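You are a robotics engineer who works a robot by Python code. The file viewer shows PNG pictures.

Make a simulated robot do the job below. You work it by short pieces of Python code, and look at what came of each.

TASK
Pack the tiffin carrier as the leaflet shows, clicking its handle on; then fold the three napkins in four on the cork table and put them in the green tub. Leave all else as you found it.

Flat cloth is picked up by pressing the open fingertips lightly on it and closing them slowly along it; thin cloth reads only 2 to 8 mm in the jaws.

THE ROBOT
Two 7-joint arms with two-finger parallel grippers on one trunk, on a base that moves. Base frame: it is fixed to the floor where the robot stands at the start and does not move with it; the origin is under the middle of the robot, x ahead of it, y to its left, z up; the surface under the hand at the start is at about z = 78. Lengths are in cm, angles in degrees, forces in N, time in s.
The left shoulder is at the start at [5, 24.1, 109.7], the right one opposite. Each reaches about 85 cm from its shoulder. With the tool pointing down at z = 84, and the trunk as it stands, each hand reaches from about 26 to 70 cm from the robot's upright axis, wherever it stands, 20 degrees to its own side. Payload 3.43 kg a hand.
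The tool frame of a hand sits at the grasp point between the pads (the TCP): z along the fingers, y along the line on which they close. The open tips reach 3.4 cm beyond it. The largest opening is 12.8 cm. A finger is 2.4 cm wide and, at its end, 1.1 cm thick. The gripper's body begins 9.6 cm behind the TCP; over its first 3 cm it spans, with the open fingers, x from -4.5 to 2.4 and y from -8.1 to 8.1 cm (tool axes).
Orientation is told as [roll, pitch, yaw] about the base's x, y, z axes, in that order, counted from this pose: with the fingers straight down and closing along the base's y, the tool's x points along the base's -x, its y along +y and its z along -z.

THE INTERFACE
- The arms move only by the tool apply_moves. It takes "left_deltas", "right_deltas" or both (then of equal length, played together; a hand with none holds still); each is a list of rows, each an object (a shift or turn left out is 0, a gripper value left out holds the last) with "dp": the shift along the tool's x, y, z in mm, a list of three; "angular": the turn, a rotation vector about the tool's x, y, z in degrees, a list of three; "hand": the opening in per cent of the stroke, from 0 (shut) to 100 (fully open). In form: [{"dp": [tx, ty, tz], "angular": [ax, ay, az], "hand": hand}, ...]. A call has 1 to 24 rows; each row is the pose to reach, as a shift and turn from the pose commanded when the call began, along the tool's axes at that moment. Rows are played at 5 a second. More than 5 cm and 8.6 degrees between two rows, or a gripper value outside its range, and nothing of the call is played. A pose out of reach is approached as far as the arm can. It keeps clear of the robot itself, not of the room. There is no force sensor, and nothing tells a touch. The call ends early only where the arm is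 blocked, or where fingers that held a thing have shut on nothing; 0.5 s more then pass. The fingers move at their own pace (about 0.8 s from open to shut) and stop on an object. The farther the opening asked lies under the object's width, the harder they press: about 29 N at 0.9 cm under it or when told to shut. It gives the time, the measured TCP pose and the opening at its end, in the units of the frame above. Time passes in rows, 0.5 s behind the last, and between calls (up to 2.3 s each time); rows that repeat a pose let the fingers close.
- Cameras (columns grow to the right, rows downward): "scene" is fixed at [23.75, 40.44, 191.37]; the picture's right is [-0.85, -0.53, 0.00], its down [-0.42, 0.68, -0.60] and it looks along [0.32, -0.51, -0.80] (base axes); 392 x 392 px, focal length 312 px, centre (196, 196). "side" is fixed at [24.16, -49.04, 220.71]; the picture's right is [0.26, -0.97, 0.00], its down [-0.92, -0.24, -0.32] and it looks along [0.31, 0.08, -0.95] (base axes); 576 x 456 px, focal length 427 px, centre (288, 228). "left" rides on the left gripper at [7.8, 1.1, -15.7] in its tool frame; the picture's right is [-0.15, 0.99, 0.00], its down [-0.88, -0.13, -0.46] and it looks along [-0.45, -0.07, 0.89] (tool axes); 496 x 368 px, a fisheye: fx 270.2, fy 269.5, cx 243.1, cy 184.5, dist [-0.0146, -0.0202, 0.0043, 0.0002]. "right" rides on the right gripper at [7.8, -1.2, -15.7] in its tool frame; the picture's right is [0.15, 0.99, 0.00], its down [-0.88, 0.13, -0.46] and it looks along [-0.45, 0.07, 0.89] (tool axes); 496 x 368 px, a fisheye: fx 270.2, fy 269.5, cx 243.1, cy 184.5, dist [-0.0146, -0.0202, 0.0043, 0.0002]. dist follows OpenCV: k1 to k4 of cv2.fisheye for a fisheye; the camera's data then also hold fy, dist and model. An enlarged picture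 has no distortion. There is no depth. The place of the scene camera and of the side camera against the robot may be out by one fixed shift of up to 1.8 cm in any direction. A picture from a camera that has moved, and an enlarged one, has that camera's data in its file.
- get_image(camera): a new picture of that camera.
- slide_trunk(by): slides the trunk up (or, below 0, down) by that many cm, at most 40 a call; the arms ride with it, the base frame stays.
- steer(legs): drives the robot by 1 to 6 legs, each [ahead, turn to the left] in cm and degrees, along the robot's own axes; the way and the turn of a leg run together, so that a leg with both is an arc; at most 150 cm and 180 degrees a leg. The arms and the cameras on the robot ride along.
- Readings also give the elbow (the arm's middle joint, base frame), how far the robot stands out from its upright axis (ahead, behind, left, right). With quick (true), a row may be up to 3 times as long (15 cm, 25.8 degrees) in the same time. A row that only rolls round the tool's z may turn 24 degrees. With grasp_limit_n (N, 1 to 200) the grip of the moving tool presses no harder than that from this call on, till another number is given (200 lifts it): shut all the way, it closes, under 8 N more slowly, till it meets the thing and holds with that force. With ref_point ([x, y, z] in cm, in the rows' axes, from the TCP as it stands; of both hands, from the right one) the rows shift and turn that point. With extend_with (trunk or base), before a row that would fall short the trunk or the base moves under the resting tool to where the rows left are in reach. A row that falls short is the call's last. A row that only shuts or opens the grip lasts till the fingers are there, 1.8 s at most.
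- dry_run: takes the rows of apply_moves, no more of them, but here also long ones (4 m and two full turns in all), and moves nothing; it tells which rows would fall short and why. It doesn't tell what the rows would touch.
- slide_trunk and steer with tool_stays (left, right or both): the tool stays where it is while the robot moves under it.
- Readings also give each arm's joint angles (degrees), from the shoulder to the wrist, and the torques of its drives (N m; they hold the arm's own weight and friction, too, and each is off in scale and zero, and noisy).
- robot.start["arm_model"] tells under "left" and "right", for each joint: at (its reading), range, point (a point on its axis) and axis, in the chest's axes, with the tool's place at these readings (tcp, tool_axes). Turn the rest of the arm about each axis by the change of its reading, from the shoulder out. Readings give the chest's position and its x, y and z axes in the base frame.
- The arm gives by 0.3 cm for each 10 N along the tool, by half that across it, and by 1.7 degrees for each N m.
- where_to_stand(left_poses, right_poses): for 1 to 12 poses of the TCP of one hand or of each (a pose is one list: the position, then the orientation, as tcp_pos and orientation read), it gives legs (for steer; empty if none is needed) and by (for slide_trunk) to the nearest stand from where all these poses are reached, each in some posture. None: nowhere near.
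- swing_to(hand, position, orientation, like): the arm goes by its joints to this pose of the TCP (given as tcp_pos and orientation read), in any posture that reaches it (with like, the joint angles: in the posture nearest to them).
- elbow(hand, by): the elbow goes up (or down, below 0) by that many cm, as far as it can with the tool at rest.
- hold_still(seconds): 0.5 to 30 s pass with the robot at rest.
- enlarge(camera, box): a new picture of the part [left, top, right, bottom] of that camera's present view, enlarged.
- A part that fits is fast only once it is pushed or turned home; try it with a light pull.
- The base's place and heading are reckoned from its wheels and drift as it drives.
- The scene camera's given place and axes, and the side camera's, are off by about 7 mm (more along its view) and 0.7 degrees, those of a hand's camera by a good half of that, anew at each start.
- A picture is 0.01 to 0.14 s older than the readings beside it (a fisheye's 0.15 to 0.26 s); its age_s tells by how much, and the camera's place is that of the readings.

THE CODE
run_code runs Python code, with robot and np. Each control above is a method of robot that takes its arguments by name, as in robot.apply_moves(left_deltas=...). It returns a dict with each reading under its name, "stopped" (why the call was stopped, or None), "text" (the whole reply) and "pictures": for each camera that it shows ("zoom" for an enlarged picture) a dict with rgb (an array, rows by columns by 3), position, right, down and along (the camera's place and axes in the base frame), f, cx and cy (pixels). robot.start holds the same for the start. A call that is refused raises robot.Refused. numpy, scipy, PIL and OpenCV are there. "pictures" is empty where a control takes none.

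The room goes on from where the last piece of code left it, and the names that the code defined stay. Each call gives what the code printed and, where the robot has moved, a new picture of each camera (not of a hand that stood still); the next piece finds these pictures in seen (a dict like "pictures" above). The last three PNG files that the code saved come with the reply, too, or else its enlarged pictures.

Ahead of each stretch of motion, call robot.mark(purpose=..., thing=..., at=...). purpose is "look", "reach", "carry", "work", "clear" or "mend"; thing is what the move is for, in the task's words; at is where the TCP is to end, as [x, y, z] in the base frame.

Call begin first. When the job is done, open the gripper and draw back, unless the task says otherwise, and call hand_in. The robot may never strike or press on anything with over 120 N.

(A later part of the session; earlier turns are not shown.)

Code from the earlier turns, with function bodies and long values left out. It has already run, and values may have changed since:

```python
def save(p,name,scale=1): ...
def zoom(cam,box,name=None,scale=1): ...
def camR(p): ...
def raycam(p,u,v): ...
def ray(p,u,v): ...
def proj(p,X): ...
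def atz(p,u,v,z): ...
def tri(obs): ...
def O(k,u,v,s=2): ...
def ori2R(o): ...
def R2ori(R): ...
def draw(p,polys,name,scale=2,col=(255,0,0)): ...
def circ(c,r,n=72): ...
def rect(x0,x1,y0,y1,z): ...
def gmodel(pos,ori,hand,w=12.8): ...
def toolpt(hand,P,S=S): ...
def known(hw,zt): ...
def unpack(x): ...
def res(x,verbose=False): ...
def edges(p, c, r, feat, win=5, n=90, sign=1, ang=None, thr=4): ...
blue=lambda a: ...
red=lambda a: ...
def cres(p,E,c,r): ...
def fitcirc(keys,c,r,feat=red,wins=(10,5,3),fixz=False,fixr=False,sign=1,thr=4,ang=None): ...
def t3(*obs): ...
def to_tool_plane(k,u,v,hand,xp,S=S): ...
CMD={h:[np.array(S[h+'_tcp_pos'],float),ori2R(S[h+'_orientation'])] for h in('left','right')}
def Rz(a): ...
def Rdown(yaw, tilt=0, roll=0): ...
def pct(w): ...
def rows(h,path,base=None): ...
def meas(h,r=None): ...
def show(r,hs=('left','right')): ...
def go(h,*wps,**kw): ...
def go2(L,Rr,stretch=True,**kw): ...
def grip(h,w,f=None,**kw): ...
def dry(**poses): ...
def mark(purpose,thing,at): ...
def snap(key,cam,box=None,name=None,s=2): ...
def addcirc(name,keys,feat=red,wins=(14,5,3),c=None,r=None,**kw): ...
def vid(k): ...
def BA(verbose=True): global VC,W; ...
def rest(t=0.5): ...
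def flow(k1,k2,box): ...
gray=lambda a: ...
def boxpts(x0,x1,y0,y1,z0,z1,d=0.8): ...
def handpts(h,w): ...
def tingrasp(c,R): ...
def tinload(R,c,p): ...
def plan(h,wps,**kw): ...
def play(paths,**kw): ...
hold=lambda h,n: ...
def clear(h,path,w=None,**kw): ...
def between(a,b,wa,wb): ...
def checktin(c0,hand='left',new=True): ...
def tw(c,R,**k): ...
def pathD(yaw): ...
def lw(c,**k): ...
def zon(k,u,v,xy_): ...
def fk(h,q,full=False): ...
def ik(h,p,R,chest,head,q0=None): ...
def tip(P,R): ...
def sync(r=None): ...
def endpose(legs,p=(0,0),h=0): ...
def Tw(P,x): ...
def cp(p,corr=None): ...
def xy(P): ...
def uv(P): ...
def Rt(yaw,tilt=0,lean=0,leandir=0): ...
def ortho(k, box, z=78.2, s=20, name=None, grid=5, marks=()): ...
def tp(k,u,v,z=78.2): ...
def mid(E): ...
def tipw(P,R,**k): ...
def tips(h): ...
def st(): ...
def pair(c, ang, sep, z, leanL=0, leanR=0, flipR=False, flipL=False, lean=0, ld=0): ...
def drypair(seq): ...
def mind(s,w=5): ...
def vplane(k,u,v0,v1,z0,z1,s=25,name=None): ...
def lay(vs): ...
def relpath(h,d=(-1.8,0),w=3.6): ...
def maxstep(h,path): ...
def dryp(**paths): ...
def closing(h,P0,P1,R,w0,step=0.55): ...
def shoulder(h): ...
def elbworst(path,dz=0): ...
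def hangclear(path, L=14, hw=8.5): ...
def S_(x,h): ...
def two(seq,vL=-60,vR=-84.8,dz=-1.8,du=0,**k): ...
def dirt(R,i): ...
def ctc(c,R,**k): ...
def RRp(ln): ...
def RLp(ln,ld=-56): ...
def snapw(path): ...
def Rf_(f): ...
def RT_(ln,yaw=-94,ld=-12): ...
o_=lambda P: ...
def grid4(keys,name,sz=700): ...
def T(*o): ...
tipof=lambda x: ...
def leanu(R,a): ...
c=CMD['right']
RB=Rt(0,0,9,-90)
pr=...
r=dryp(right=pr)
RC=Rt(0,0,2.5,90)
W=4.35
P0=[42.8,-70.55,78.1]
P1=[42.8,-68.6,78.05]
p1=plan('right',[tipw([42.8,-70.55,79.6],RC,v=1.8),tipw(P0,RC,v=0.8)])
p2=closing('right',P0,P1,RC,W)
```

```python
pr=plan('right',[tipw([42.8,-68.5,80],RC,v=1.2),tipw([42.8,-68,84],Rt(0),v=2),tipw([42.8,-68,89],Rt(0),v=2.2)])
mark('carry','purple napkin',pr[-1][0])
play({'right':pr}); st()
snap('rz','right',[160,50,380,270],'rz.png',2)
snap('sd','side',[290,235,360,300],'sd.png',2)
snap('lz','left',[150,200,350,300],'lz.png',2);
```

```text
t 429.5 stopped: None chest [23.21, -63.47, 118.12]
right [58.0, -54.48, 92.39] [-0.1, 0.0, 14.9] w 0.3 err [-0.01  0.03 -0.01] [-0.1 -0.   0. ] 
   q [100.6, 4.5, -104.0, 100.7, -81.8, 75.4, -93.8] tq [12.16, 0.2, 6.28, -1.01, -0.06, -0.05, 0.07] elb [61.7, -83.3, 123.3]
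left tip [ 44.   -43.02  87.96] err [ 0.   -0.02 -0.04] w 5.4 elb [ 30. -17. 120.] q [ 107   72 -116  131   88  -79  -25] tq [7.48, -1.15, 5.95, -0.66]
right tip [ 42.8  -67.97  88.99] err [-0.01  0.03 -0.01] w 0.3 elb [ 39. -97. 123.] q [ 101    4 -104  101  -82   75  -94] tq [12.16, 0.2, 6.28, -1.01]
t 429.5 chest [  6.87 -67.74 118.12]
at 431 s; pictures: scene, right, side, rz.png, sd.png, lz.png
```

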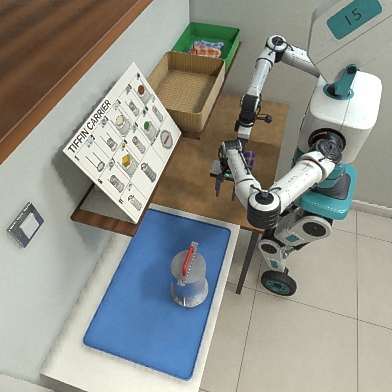

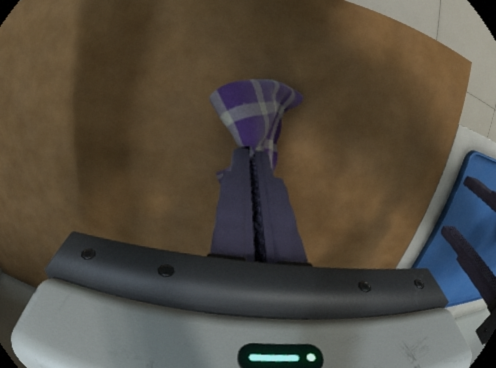

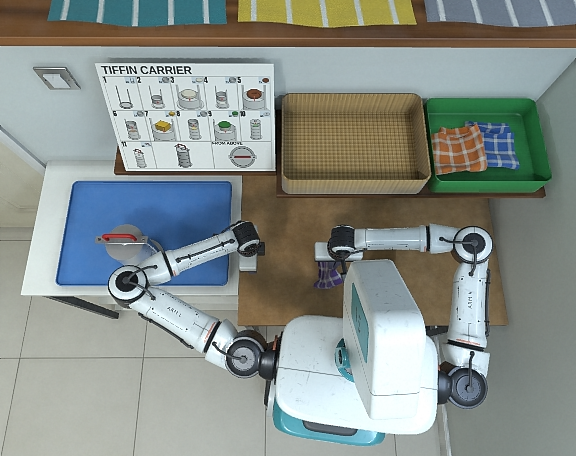

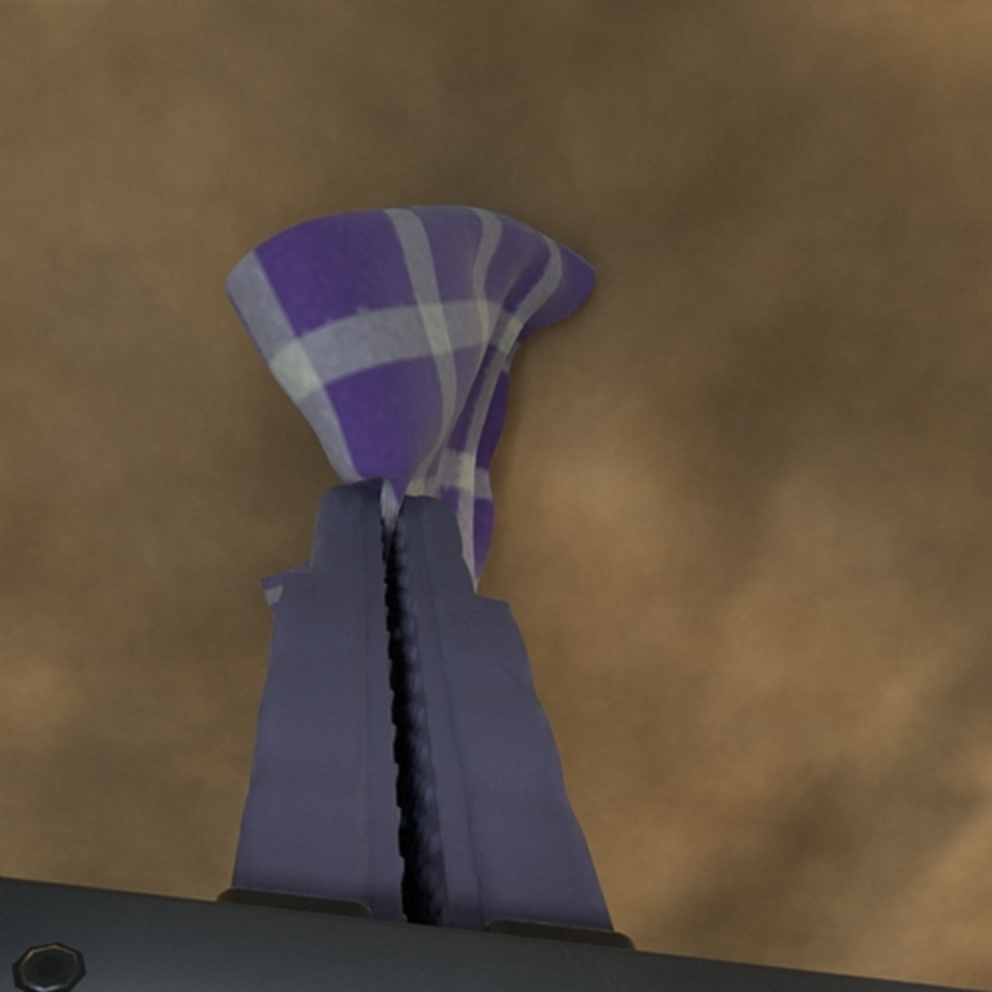

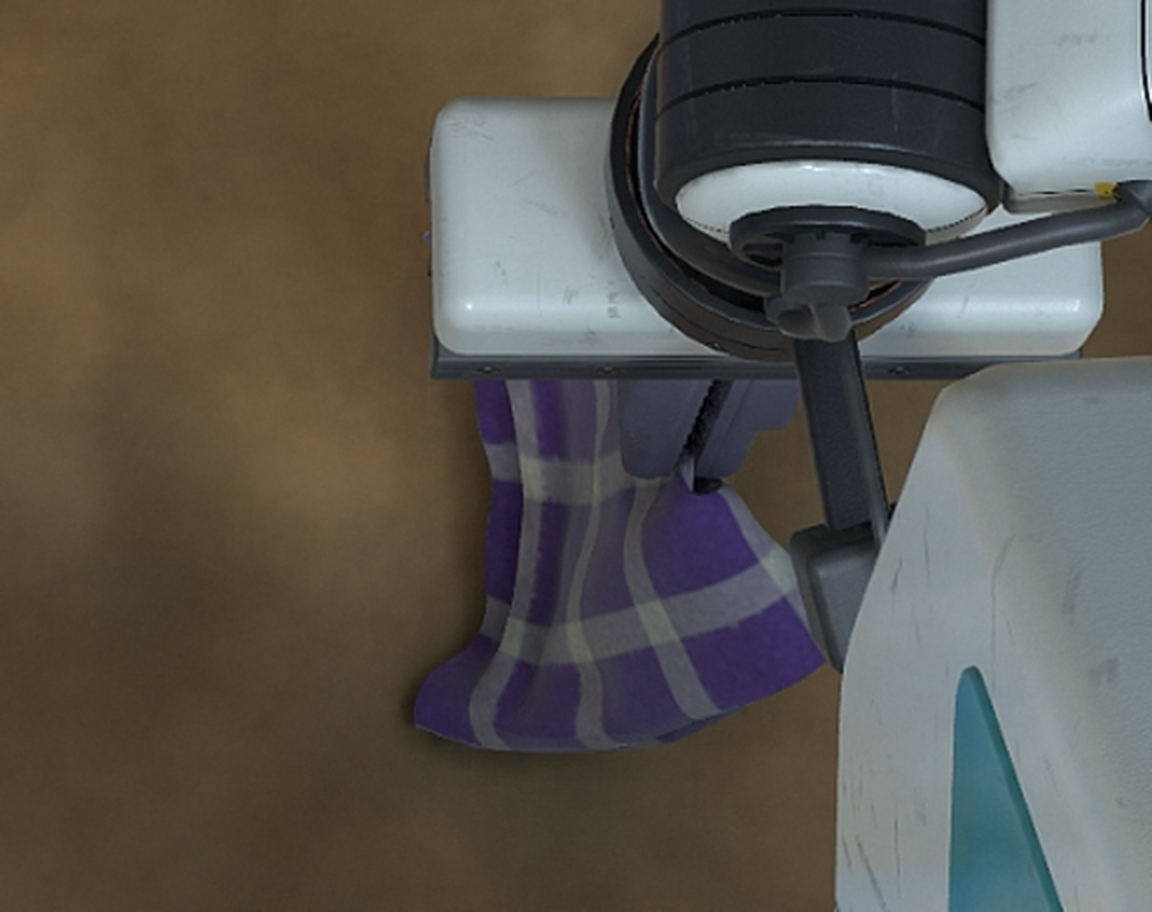

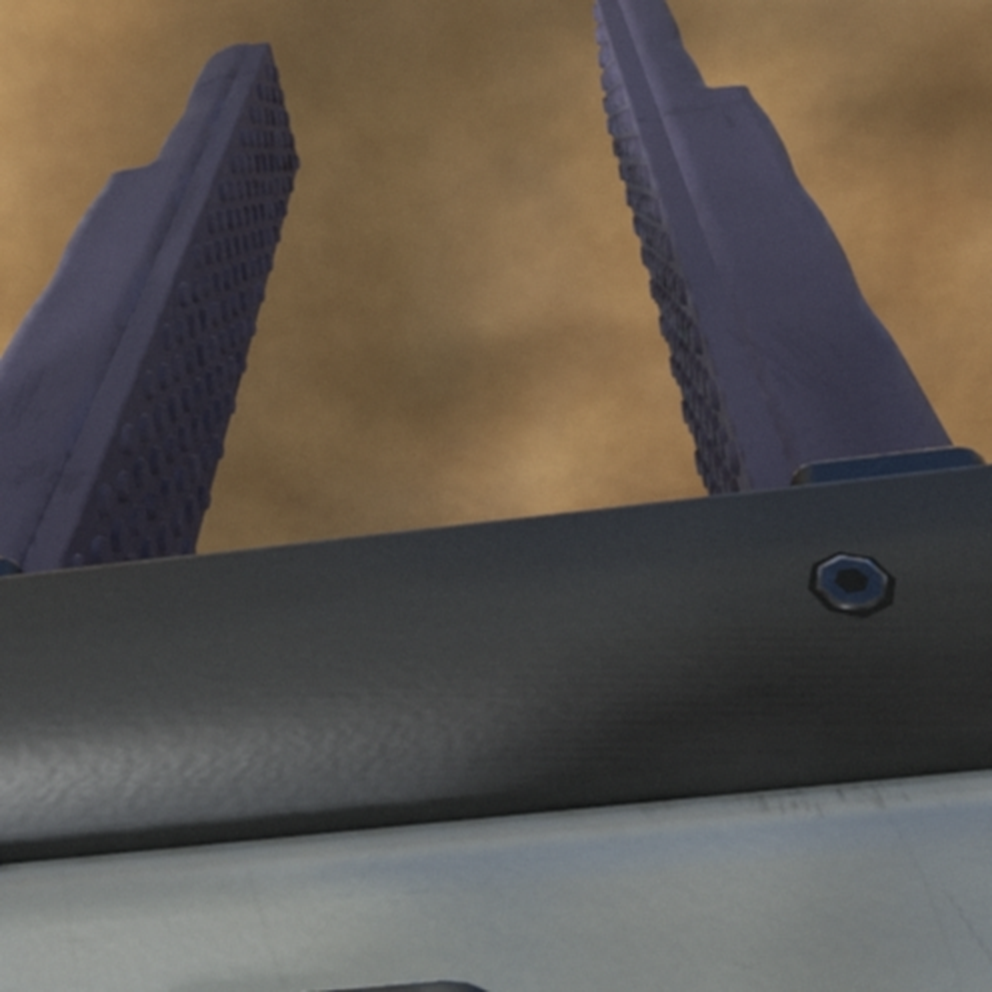

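```python
snap('tb','side',[420,90,560,200],'tb.png',2)
ortho('tb',(56,88,-126,-90),z=112,s=24,grid=4,name='o.png')
print([np.allclose(RT_(l),Rt(-94,0,l,-12)) for l in (30,50)])
W1=[tipw([42.8,-69,96],Rt(-8,0,3,-2),v=3),tipw([43,-76,112],Rt(-44,0,17,-4),v=3.4)]
W2=[tipw([46,-89,128],Rt(-80,0,37,-6),v=3.6),tipw([54,-106,134],RT_(46),v=3.6),tipw([66,-111.5,133.5],RT_(48),v=3.2),tipw([77.5,-113,128.5],RT_(50),v=2.8)]
pa=plan('right',W1); pb=plan('right',W2,start=S_(pa[-1],'right'))
W3=[tipw([79.2,-113.2,125.8],RT_(50),v=1.6),tipw([78.2,-113.2,123.2],RT_(49),v=1.6),tipw([74.8,-113.1,120.8],RT_(43),v=1.8),tipw([68.2,-113,115.5],RT_(32),v=1.8)]
pc=plan('right',W3,start=S_(pb[-1],'right'))
for p in (pa,pb,pc):
    print(len(p)); clear('right',p); elbworst(p); hangclear(p,L=13)
r=dryp(right=pa+pb+pc)
```

```text
[True, True]
9
right 9 {'shelf2': (10.0, 0), 'basket': (9.2, 0)}
reach/elbow worst v [(42, -99), (41, -99), (40, -100), (39, -101), (38, -103), (37, -104), (37, -105), (37, -105), (37, -106)]
cloth {'shelf2': (6.3, 6), 'basket': (6.7, 6)}
22
right 22 {'basket': (11.7, 3), 'wallR': (11.1, 21), 'back': (6.6, 21), 'tubB': (11.8, 21)}
reach/elbow worst v [(37, -107), (36, -109), (36, -110), (37, -112), (37, -113), (38, -113), (39, -114), (39, -115), (41, -116), (42, -117), (43, -117), (45, -118), (46, -117), (48, -117), (50, -116), (52, -115), (53, -114), (54, -114), (56, -113), (57, -111), (58, -110), (58, -110)]
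cloth {'shelf2': (5.5, 21), 'basket': (4.0, 10), 'wallR': (4.6, 21), 'back': (4.5, 21), 'tubF': (3.0, 14), 'tubB': (3.0, 21), 'tubL': (4.0, 10), 'tubR': (1.1, 21)}
12
right 12 {'shelf2': (4.8, 11), 'wallR': (10.4, 11), 'back': (5.3, 2), 'tubF': (5.2, 11), 'tubB': (7.7, 3), 'tubR': (8.5, 9)}
reach/elbow worst v [(58, -110), (58, -110), (58, -110), (57, -111), (57, -112), (56, -113), (55, -113), (55, -114), (54, -115), (54, -115), (53, -116), (53, -116)]
cloth {'shelf2': (0.0, 4), 'wallR': (4.4, 2), 'back': (3.1, 2), 'tubF': (6.5, 11), 'tubB': (1.6, 2), 'tubR': (0.9, 2)}
every row is in reach
at 431 s; pictures: scene, side, tb.png, o.png
```

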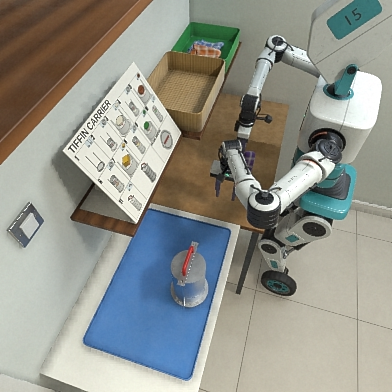

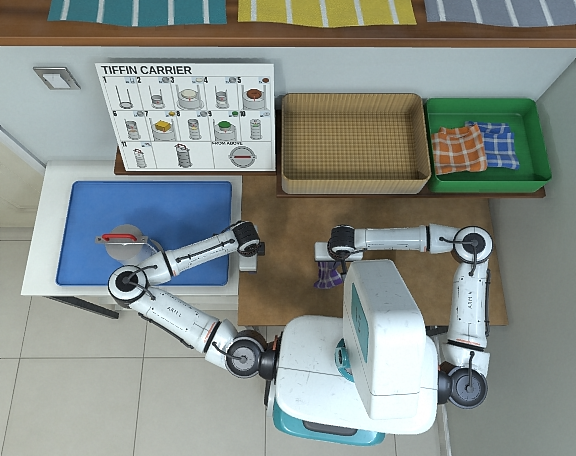

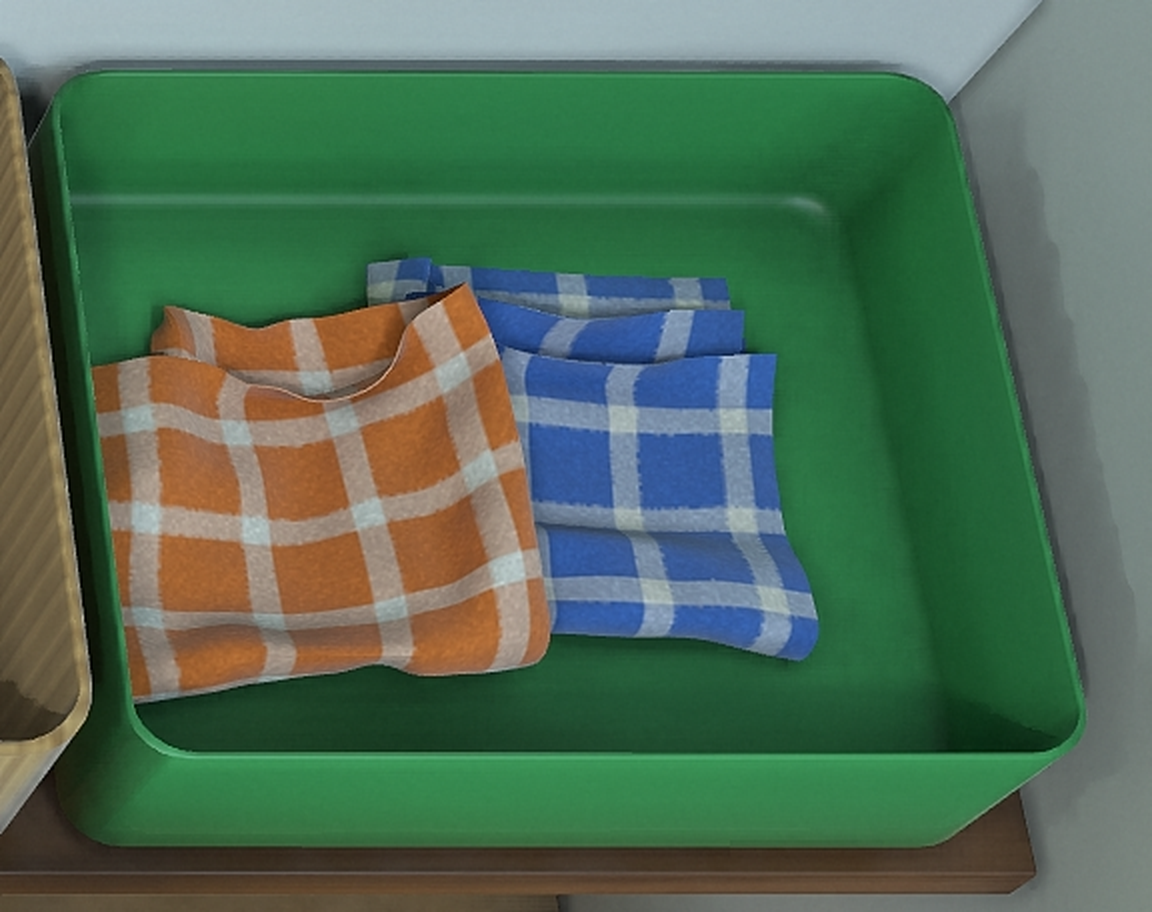

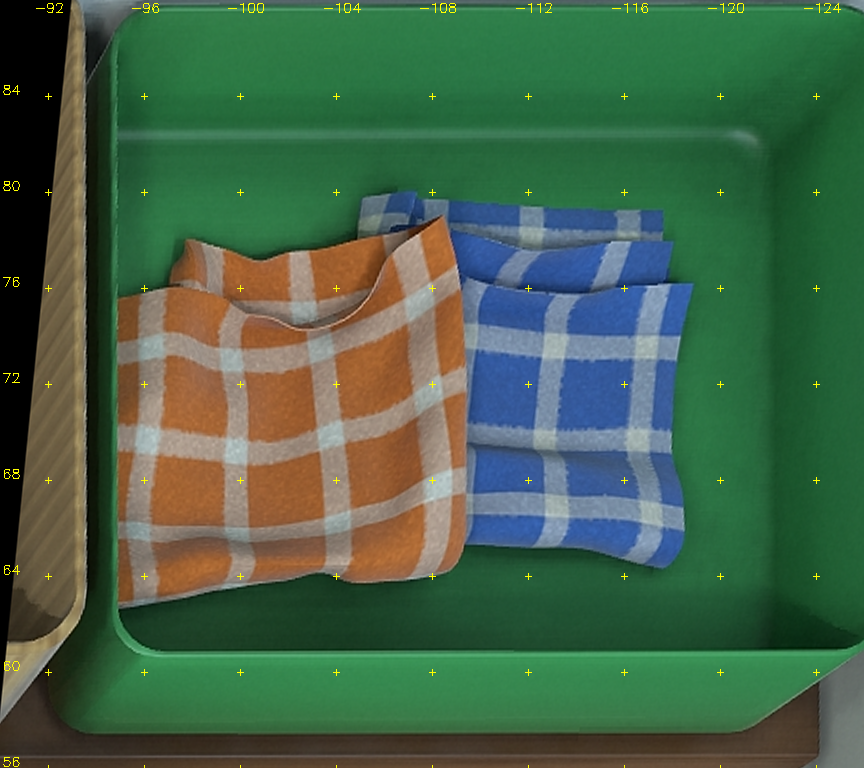

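```python
mark('carry','purple napkin',pc[-1][0])
play({'right':pa}); st()
snap('rz','right',[140,30,380,270],'rz.png',2)
snap('sc','scene',[215,80,285,150],'sc.png',2);
```

```text
t 432.8 stopped: None chest [23.21, -63.48, 118.09]
right [59.25, -62.41, 115.29] [11.3, -13.0, -30.5] w 0.3 err [-0.03 -0.03  0.04] [ 0.1 -0.1 -0. ] 
   q [128.8, 22.3, -89.3, 113.0, -68.0, 89.2, -52.4] tq [9.45, 0.51, 4.68, -3.33, -0.46, -0.18, 0.0] elb [55.2, -93.7, 136.6]
left tip [ 44.   -43.02  87.96] err [ 0.   -0.02 -0.04] w 5.4 elb [ 30. -17. 120.] q [ 107   72 -116  131   88  -80  -25] tq [7.81, -1.66, 5.9, -0.67]
right tip [ 42.98 -76.02 112.04] err [-0.03 -0.03  0.04] w 0.3 elb [  30. -105.  137.] q [129  22 -89 113 -68  89 -52] tq [9.45, 0.51, 4.68, -3.33]
t 432.8 chest [  6.86 -67.75 118.09]
at 433 s; pictures: scene, right, side, rz.png, sc.png
```

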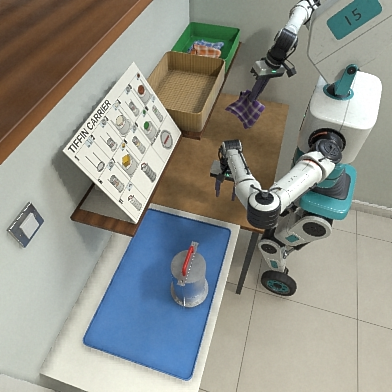

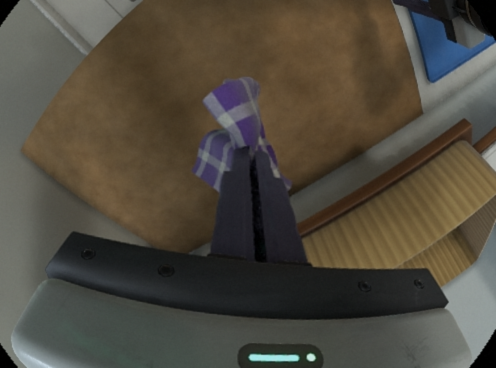

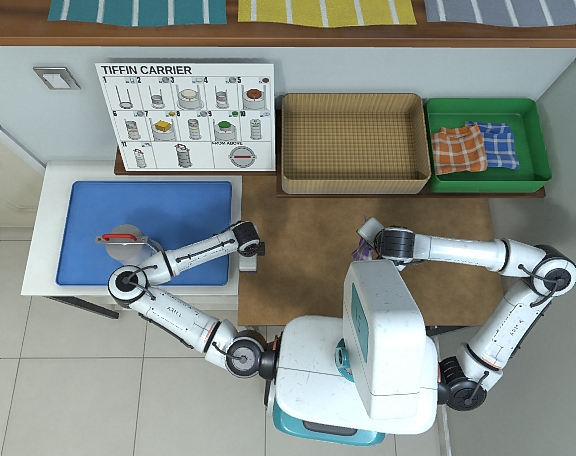

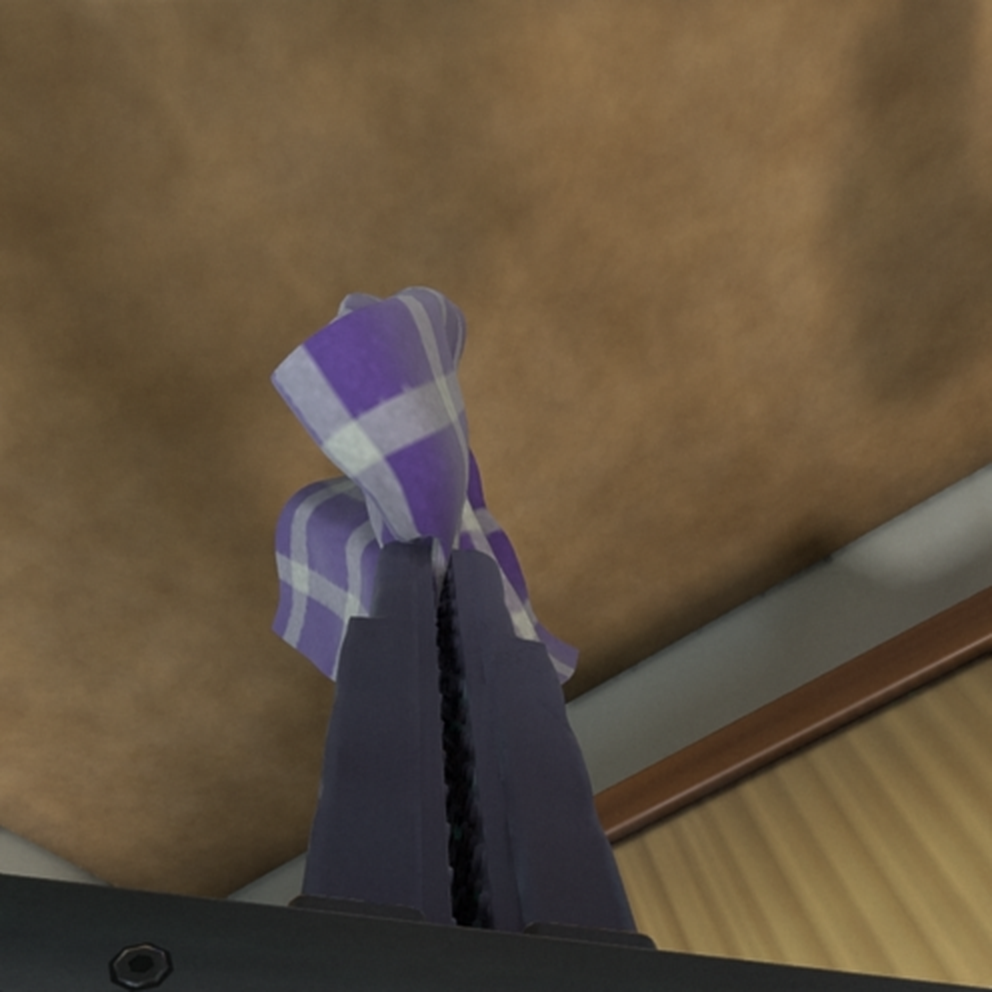

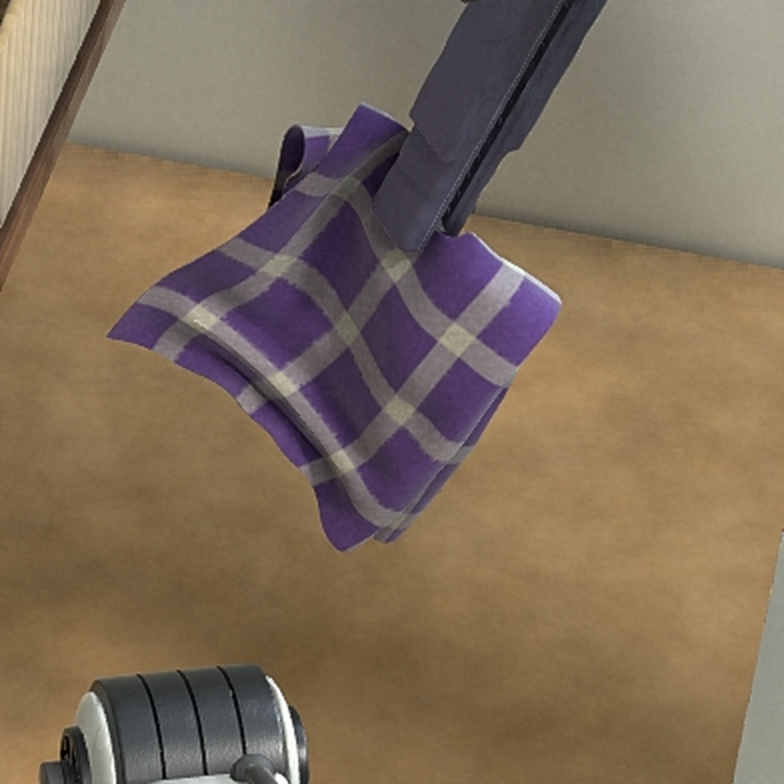

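```python
W2=[tipw([45.5,-89,128],Rt(-80,0,37,-6),v=3.4),tipw([53,-105.5,134.5],RT_(46),v=3.4),tipw([66,-111.5,134],RT_(48),v=3.0),tipw([77,-113,129],RT_(50),v=2.6)]
pb=plan('right',W2); hangclear(pb,L=14); elbworst(pb); clear('right',pb)
r=dryp(right=pb); assert 'every' in r['text']
play({'right':pb}); st()
snap('rc','right',None,'rc.png',2)
snap('tb','side',[440,80,570,200],'tb.png',2)
snap('sc','scene',[170,0,250,75],'sc.png',2);
```

```text
cloth {'shelf2': (5.0, 22), 'basket': (4.1, 10), 'wallR': (4.6, 22), 'back': (5.0, 22), 'tubF': (2.5, 14), 'tubB': (3.5, 22), 'tubL': (4.4, 10), 'tubR': (1.1, 22)}
reach/elbow worst v [(37, -107), (36, -109), (36, -110), (36, -111), (37, -112), (38, -113), (38, -114), (39, -115), (40, -116), (41, -117), (42, -117), (44, -118), (45, -117), (47, -117), (49, -117), (51, -116), (52, -115), (54, -114), (55, -113), (56, -113), (57, -111), (58, -110), (58, -110)]
right 23 {'wallR': (11.1, 22), 'back': (7.1, 22)}
every row is in reach
t 439.3 stopped: None chest [23.2, -63.48, 118.11]
right [99.94, -89.37, 131.21] [49.5, -6.1, -81.9] w 0.3 err [-0.06 -0.    0.02] [-0.   0.2  0.1] 
   q [121.3, 31.0, -94.6, 43.1, -94.2, 69.7, -81.0] tq [15.73, -2.41, 3.88, -0.44, -0.4, -1.03, 0.03] elb [56.5, -97.9, 132.3]
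left tip [ 44.   -43.03  87.96] err [ 0.   -0.03 -0.04] w 5.4 elb [ 30. -17. 120.] q [ 107   72 -116  131   88  -79  -25] tq [7.65, -1.14, 6.07, -0.82]
right tip [  76.93 -112.98  129.01] err [-0.06 -0.    0.02] w 0.3 elb [  30. -110.  132.] q [121  31 -95  43 -94  70 -81] tq [15.73, -2.41, 3.88, -0.44]
t 439.3 chest [  6.86 -67.75 118.11]
at 440 s; pictures: scene, right, side, rc.png, tb.png, sc.png
```

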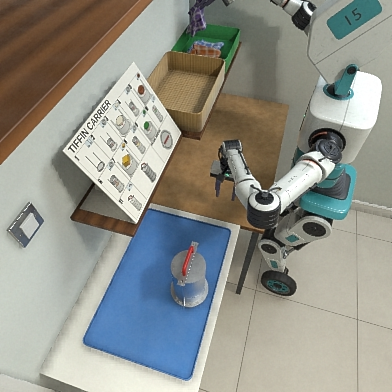

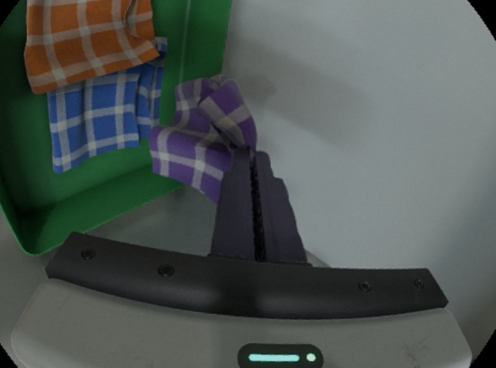

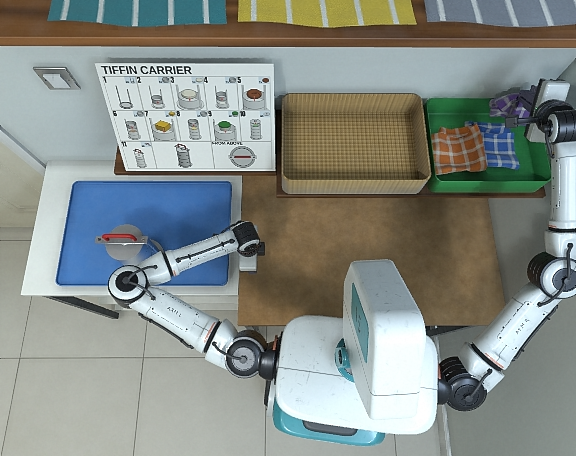

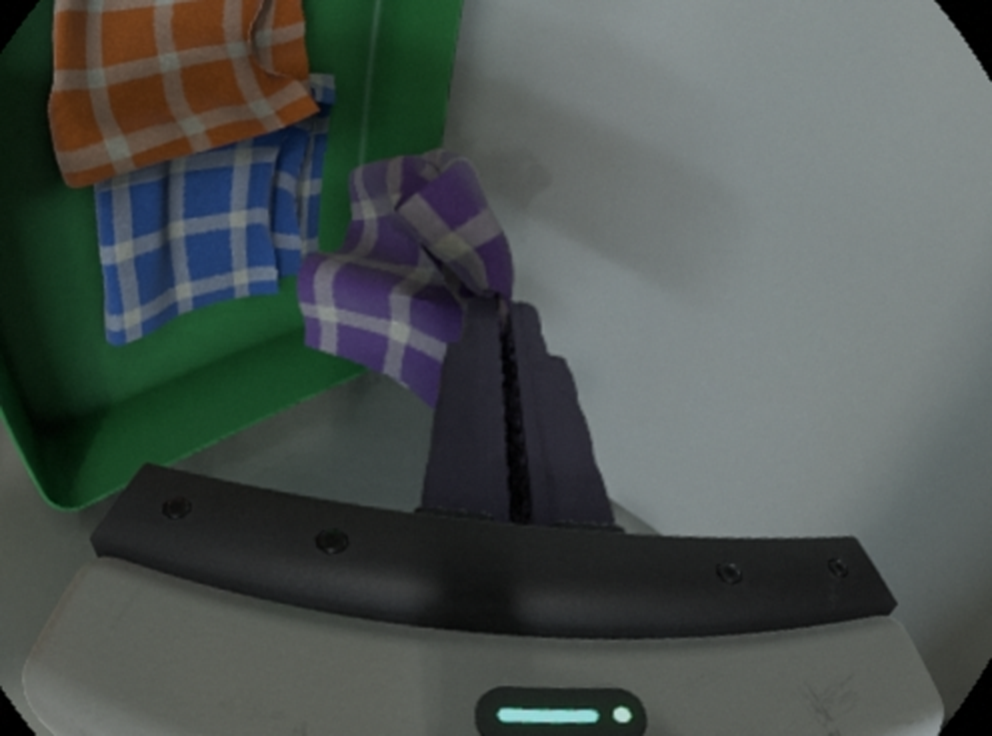

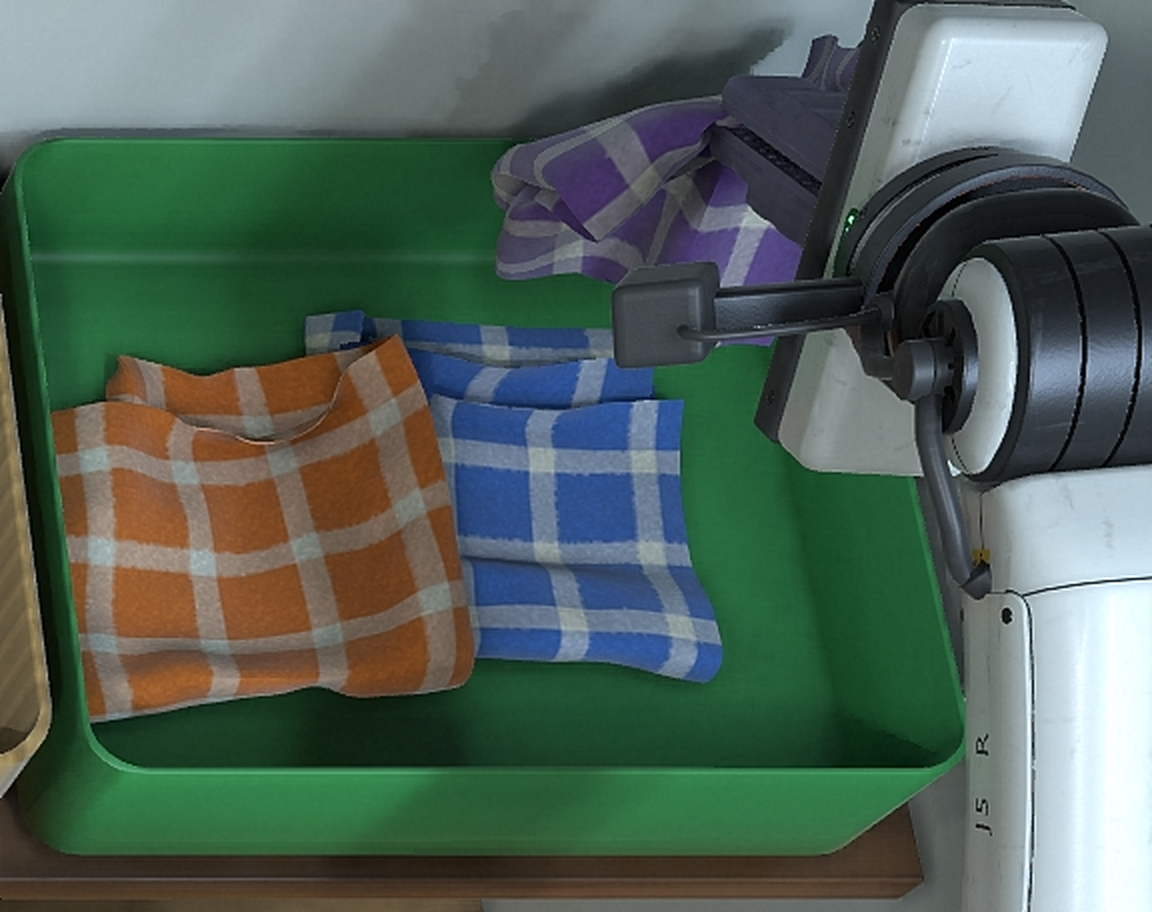

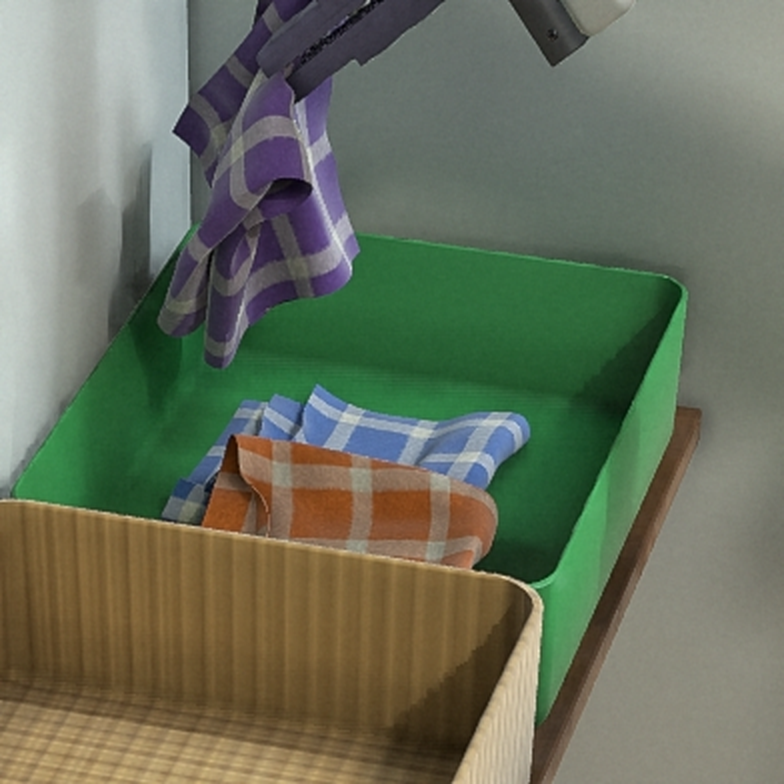

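```python
snap('rz','right',[135,60,285,220],'rz.png',2)
snap('sz','scene',[182,0,216,40],'sz.png',2)
for a,b in [((358,250),(305,347)),((345,285),(303,258)),((220,367),(352,185)),((220,367),(355,168)),((170,335),(440,152)),((310,185),(398,210))]:
    print(a,b,T(('sc',)+a,('rc',)+b))
print(T(('sc',175,130),('tb',818,40)),T(('sc',220,367),('tb',498,270)),T(('sc',170,335),('tb',495,170)),T(('sc',310,185),('tb',595,240)),T(('sc',358,250),('tb',770,345)))
```

```text
(358, 250) (305, 347) (array([  74.5, -118.7,  118.7]), array([0.06, 0.06]))
(345, 285) (303, 258) (array([  73.7, -112.9,  119.7]), array([0.24, 0.24]))
(220, 367) (352, 185) (array([  79.5, -111.6,  115.5]), array([0.05, 0.05]))
(220, 367) (355, 168) (array([  79.1, -110.4,  116.1]), array([0.08, 0.08]))
(170, 335) (440, 152) (array([  81.7, -109. ,  118.7]), array([0.86, 0.86]))
(310, 185) (398, 210) (array([  74.1, -108.8,  125.8]), array([0.01, 0.01]))
(array([  84.2, -119.6,  122.7]), array([0.02, 0.02])) (array([  79.1, -110.4,  116.1]), array([0.03, 0.03])) (array([  81.8, -109.9,  117.8]), array([0.41, 0.41])) (array([  73.9, -108.5,  125.9]), array([0.13, 0.13])) (array([  74.3, -118.1,  118.9]), array([0.04, 0.04]))
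at 440 s; pictures: rz.png, sz.png
```

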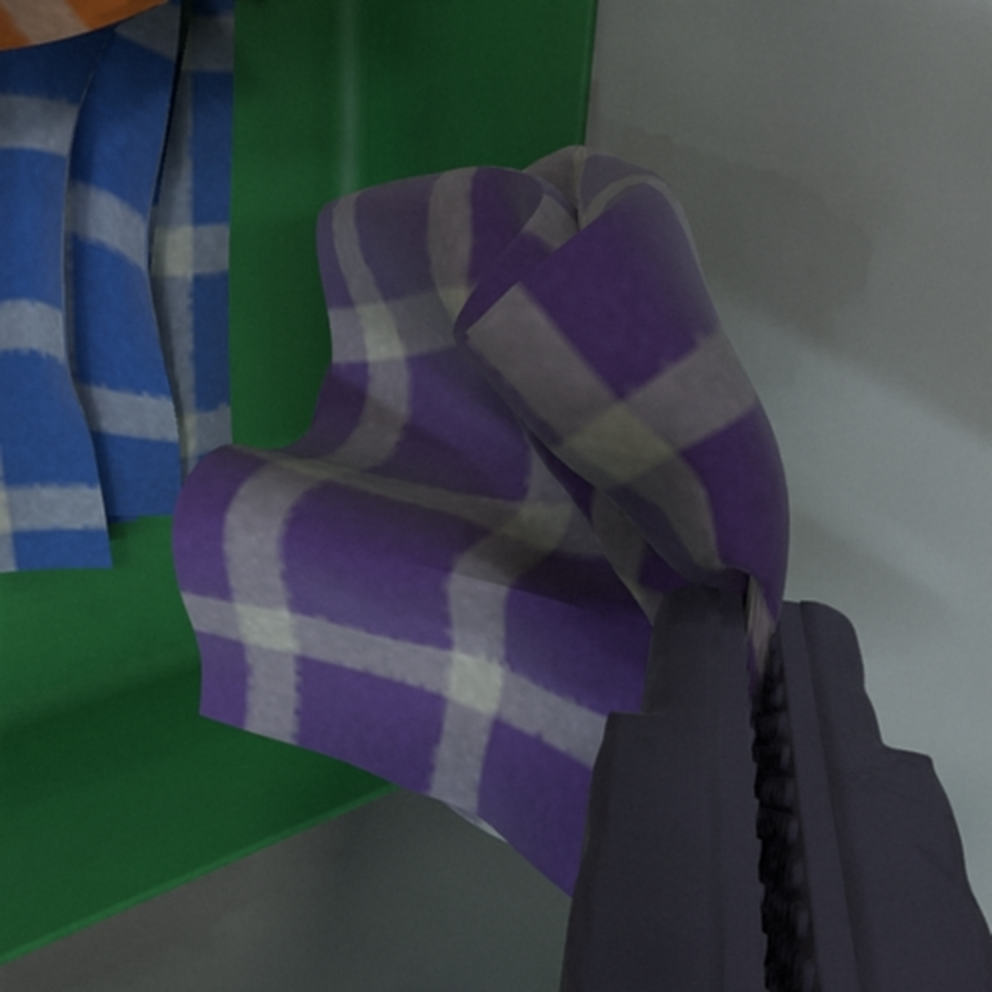

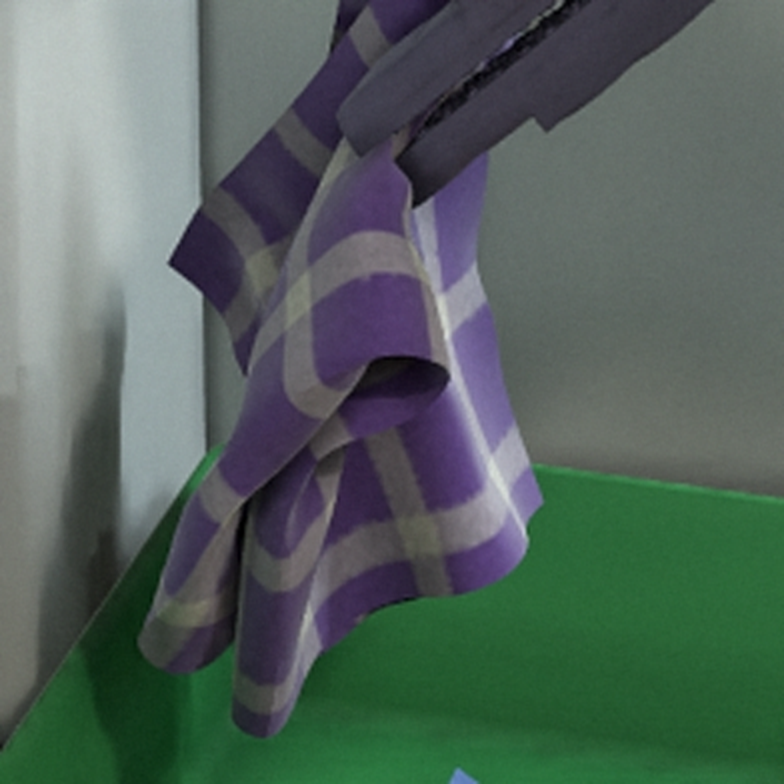

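```python
pc=plan('right',[tipw([77.2,-114,124.2],RT_(50),v=1.8),tipw([76.4,-114.2,122.2],RT_(50),v=1.4),tipw([72,-114.2,121.1],RT_(48),v=1.5),tipw([70,-114.2,119.8],RT_(44),v=1.5)],smooth=0.5)
clear('right',pc); elbworst(pc); r=dryp(right=pc); assert 'every' in r['text']
mark('carry','purple napkin',tipw([65.6,-114.2,114.8],RT_(30))['p'])
play({'right':pc}); st()
snap('rc','right',None,'rc.png',2)
snap('tb','side',[440,90,560,200],'tb.png',2)
snap('sz','scene',[180,10,235,65],'sz.png',2);
```

```text
right 11 {'shelf2': (8.9, 10), 'wallR': (9.7, 9), 'back': (7.0, 2), 'tubF': (6.8, 10), 'tubB': (8.3, 4), 'tubR': (7.6, 10)}
reach/elbow worst v [(58, -110), (57, -111), (57, -112), (56, -113), (55, -114), (54, -115), (53, -116), (52, -116), (51, -117), (51, -117), (51, -117)]
every row is in reach
t 443.0 stopped: None chest [23.21, -63.47, 118.07]
right [93.72, -92.28, 122.23] [43.6, -5.6, -81.3] w 0.3 err [-0.06  0.03 -0.02] [-0.1  0.1  0.1] 
   q [120.7, 49.7, -99.1, 73.9, -96.0, 70.7, -68.4] tq [14.1, -3.82, 6.51, -1.65, -0.34, -0.74, -0.03] elb [52.6, -106.6, 128.8]
left tip [ 44.   -43.02  87.96] err [ 0.   -0.02 -0.04] w 5.4 elb [ 30. -17. 120.] q [ 107   72 -116  131   88  -80  -25] tq [7.75, -1.8, 6.0, -0.93]
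right tip [  69.94 -114.15  119.78] err [-0.06  0.03 -0.02] w 0.3 elb [  24. -117.  129.] q [121  50 -99  74 -96  71 -68] tq [14.1, -3.82, 6.51, -1.65]
t 443.0 chest [  6.87 -67.74 118.07]
at 443 s; pictures: scene, right, side, rc.png, tb.png, sz.png
```

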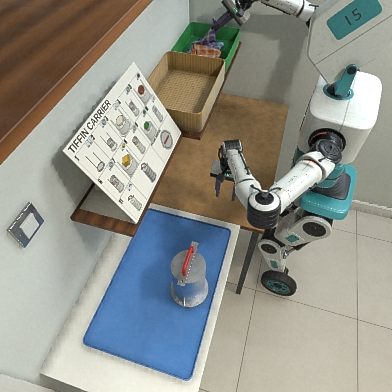

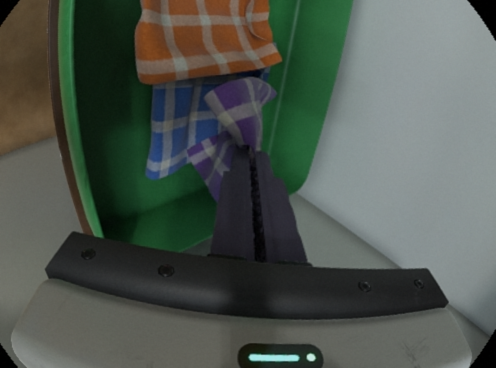

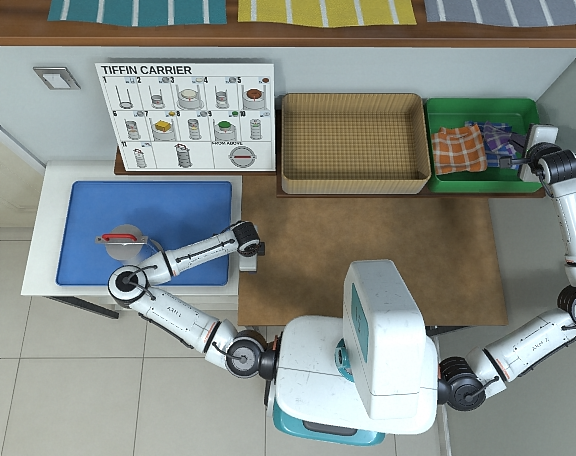

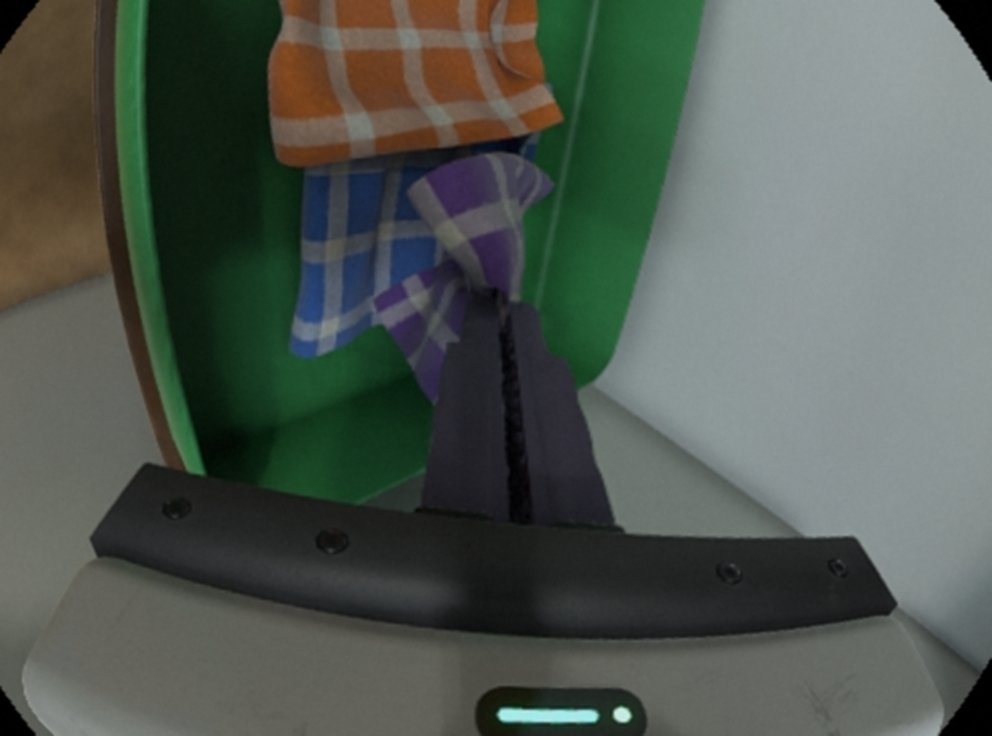

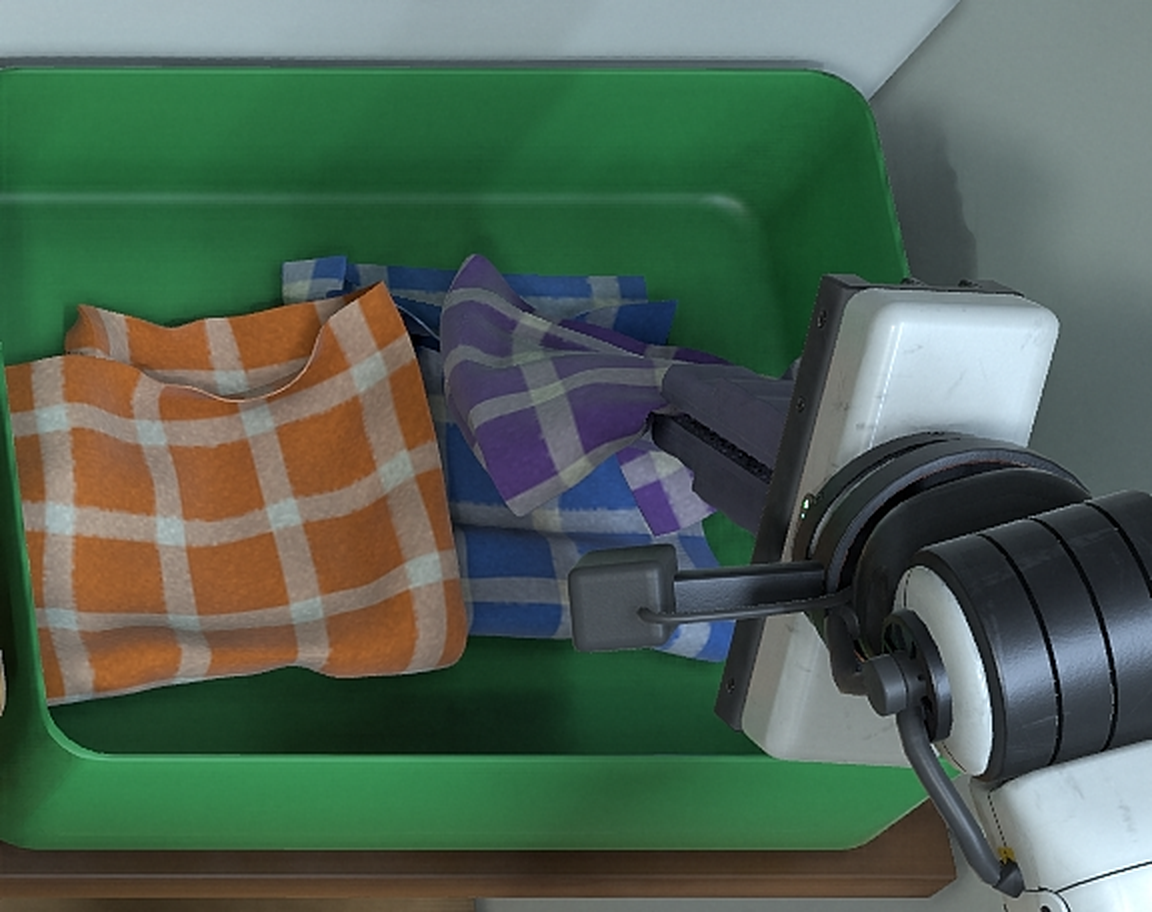

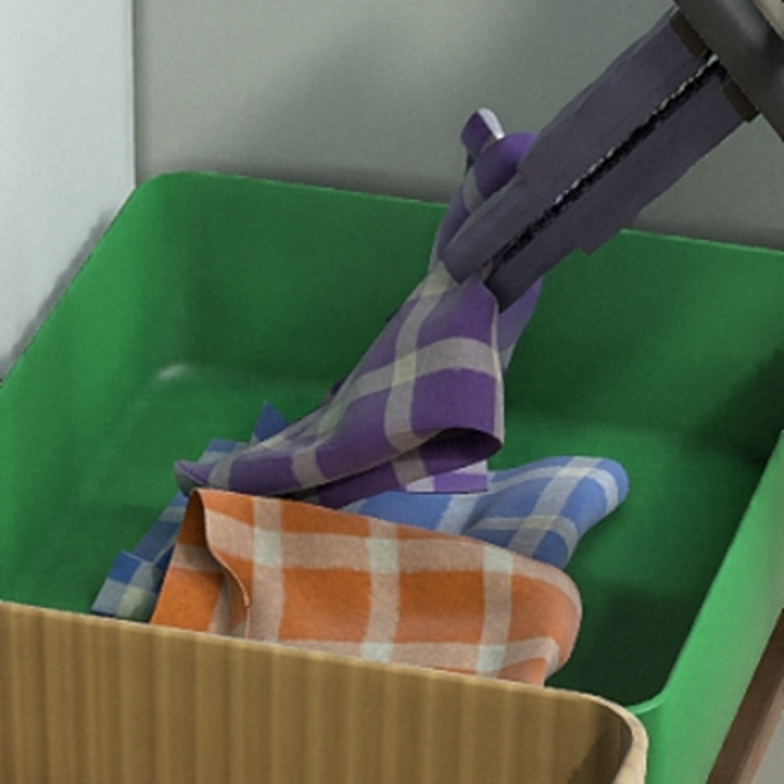

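```python
snap('rz','right',[160,60,310,230],'rz.png',2)
snap('tz','side',[480,110,535,160],'tz.png',2)
snap('sz','scene',[188,14,224,50],'sz.png',2)
print(T(('rc',373,302),('tb',655,535)),T(('rc',553,187),('tb',478,255)),T(('rc',410,190),('tb',520,515)))
```

```text
(array([  67.9, -115.1,  114.1]), array([0.09, 0.09])) (array([  79.2, -111.2,  113.4]), array([0.06, 0.06])) (array([  67.2, -109.2,  117. ]), array([0.1, 0.1]))
at 443 s; pictures: rz.png, tz.png, sz.png
```

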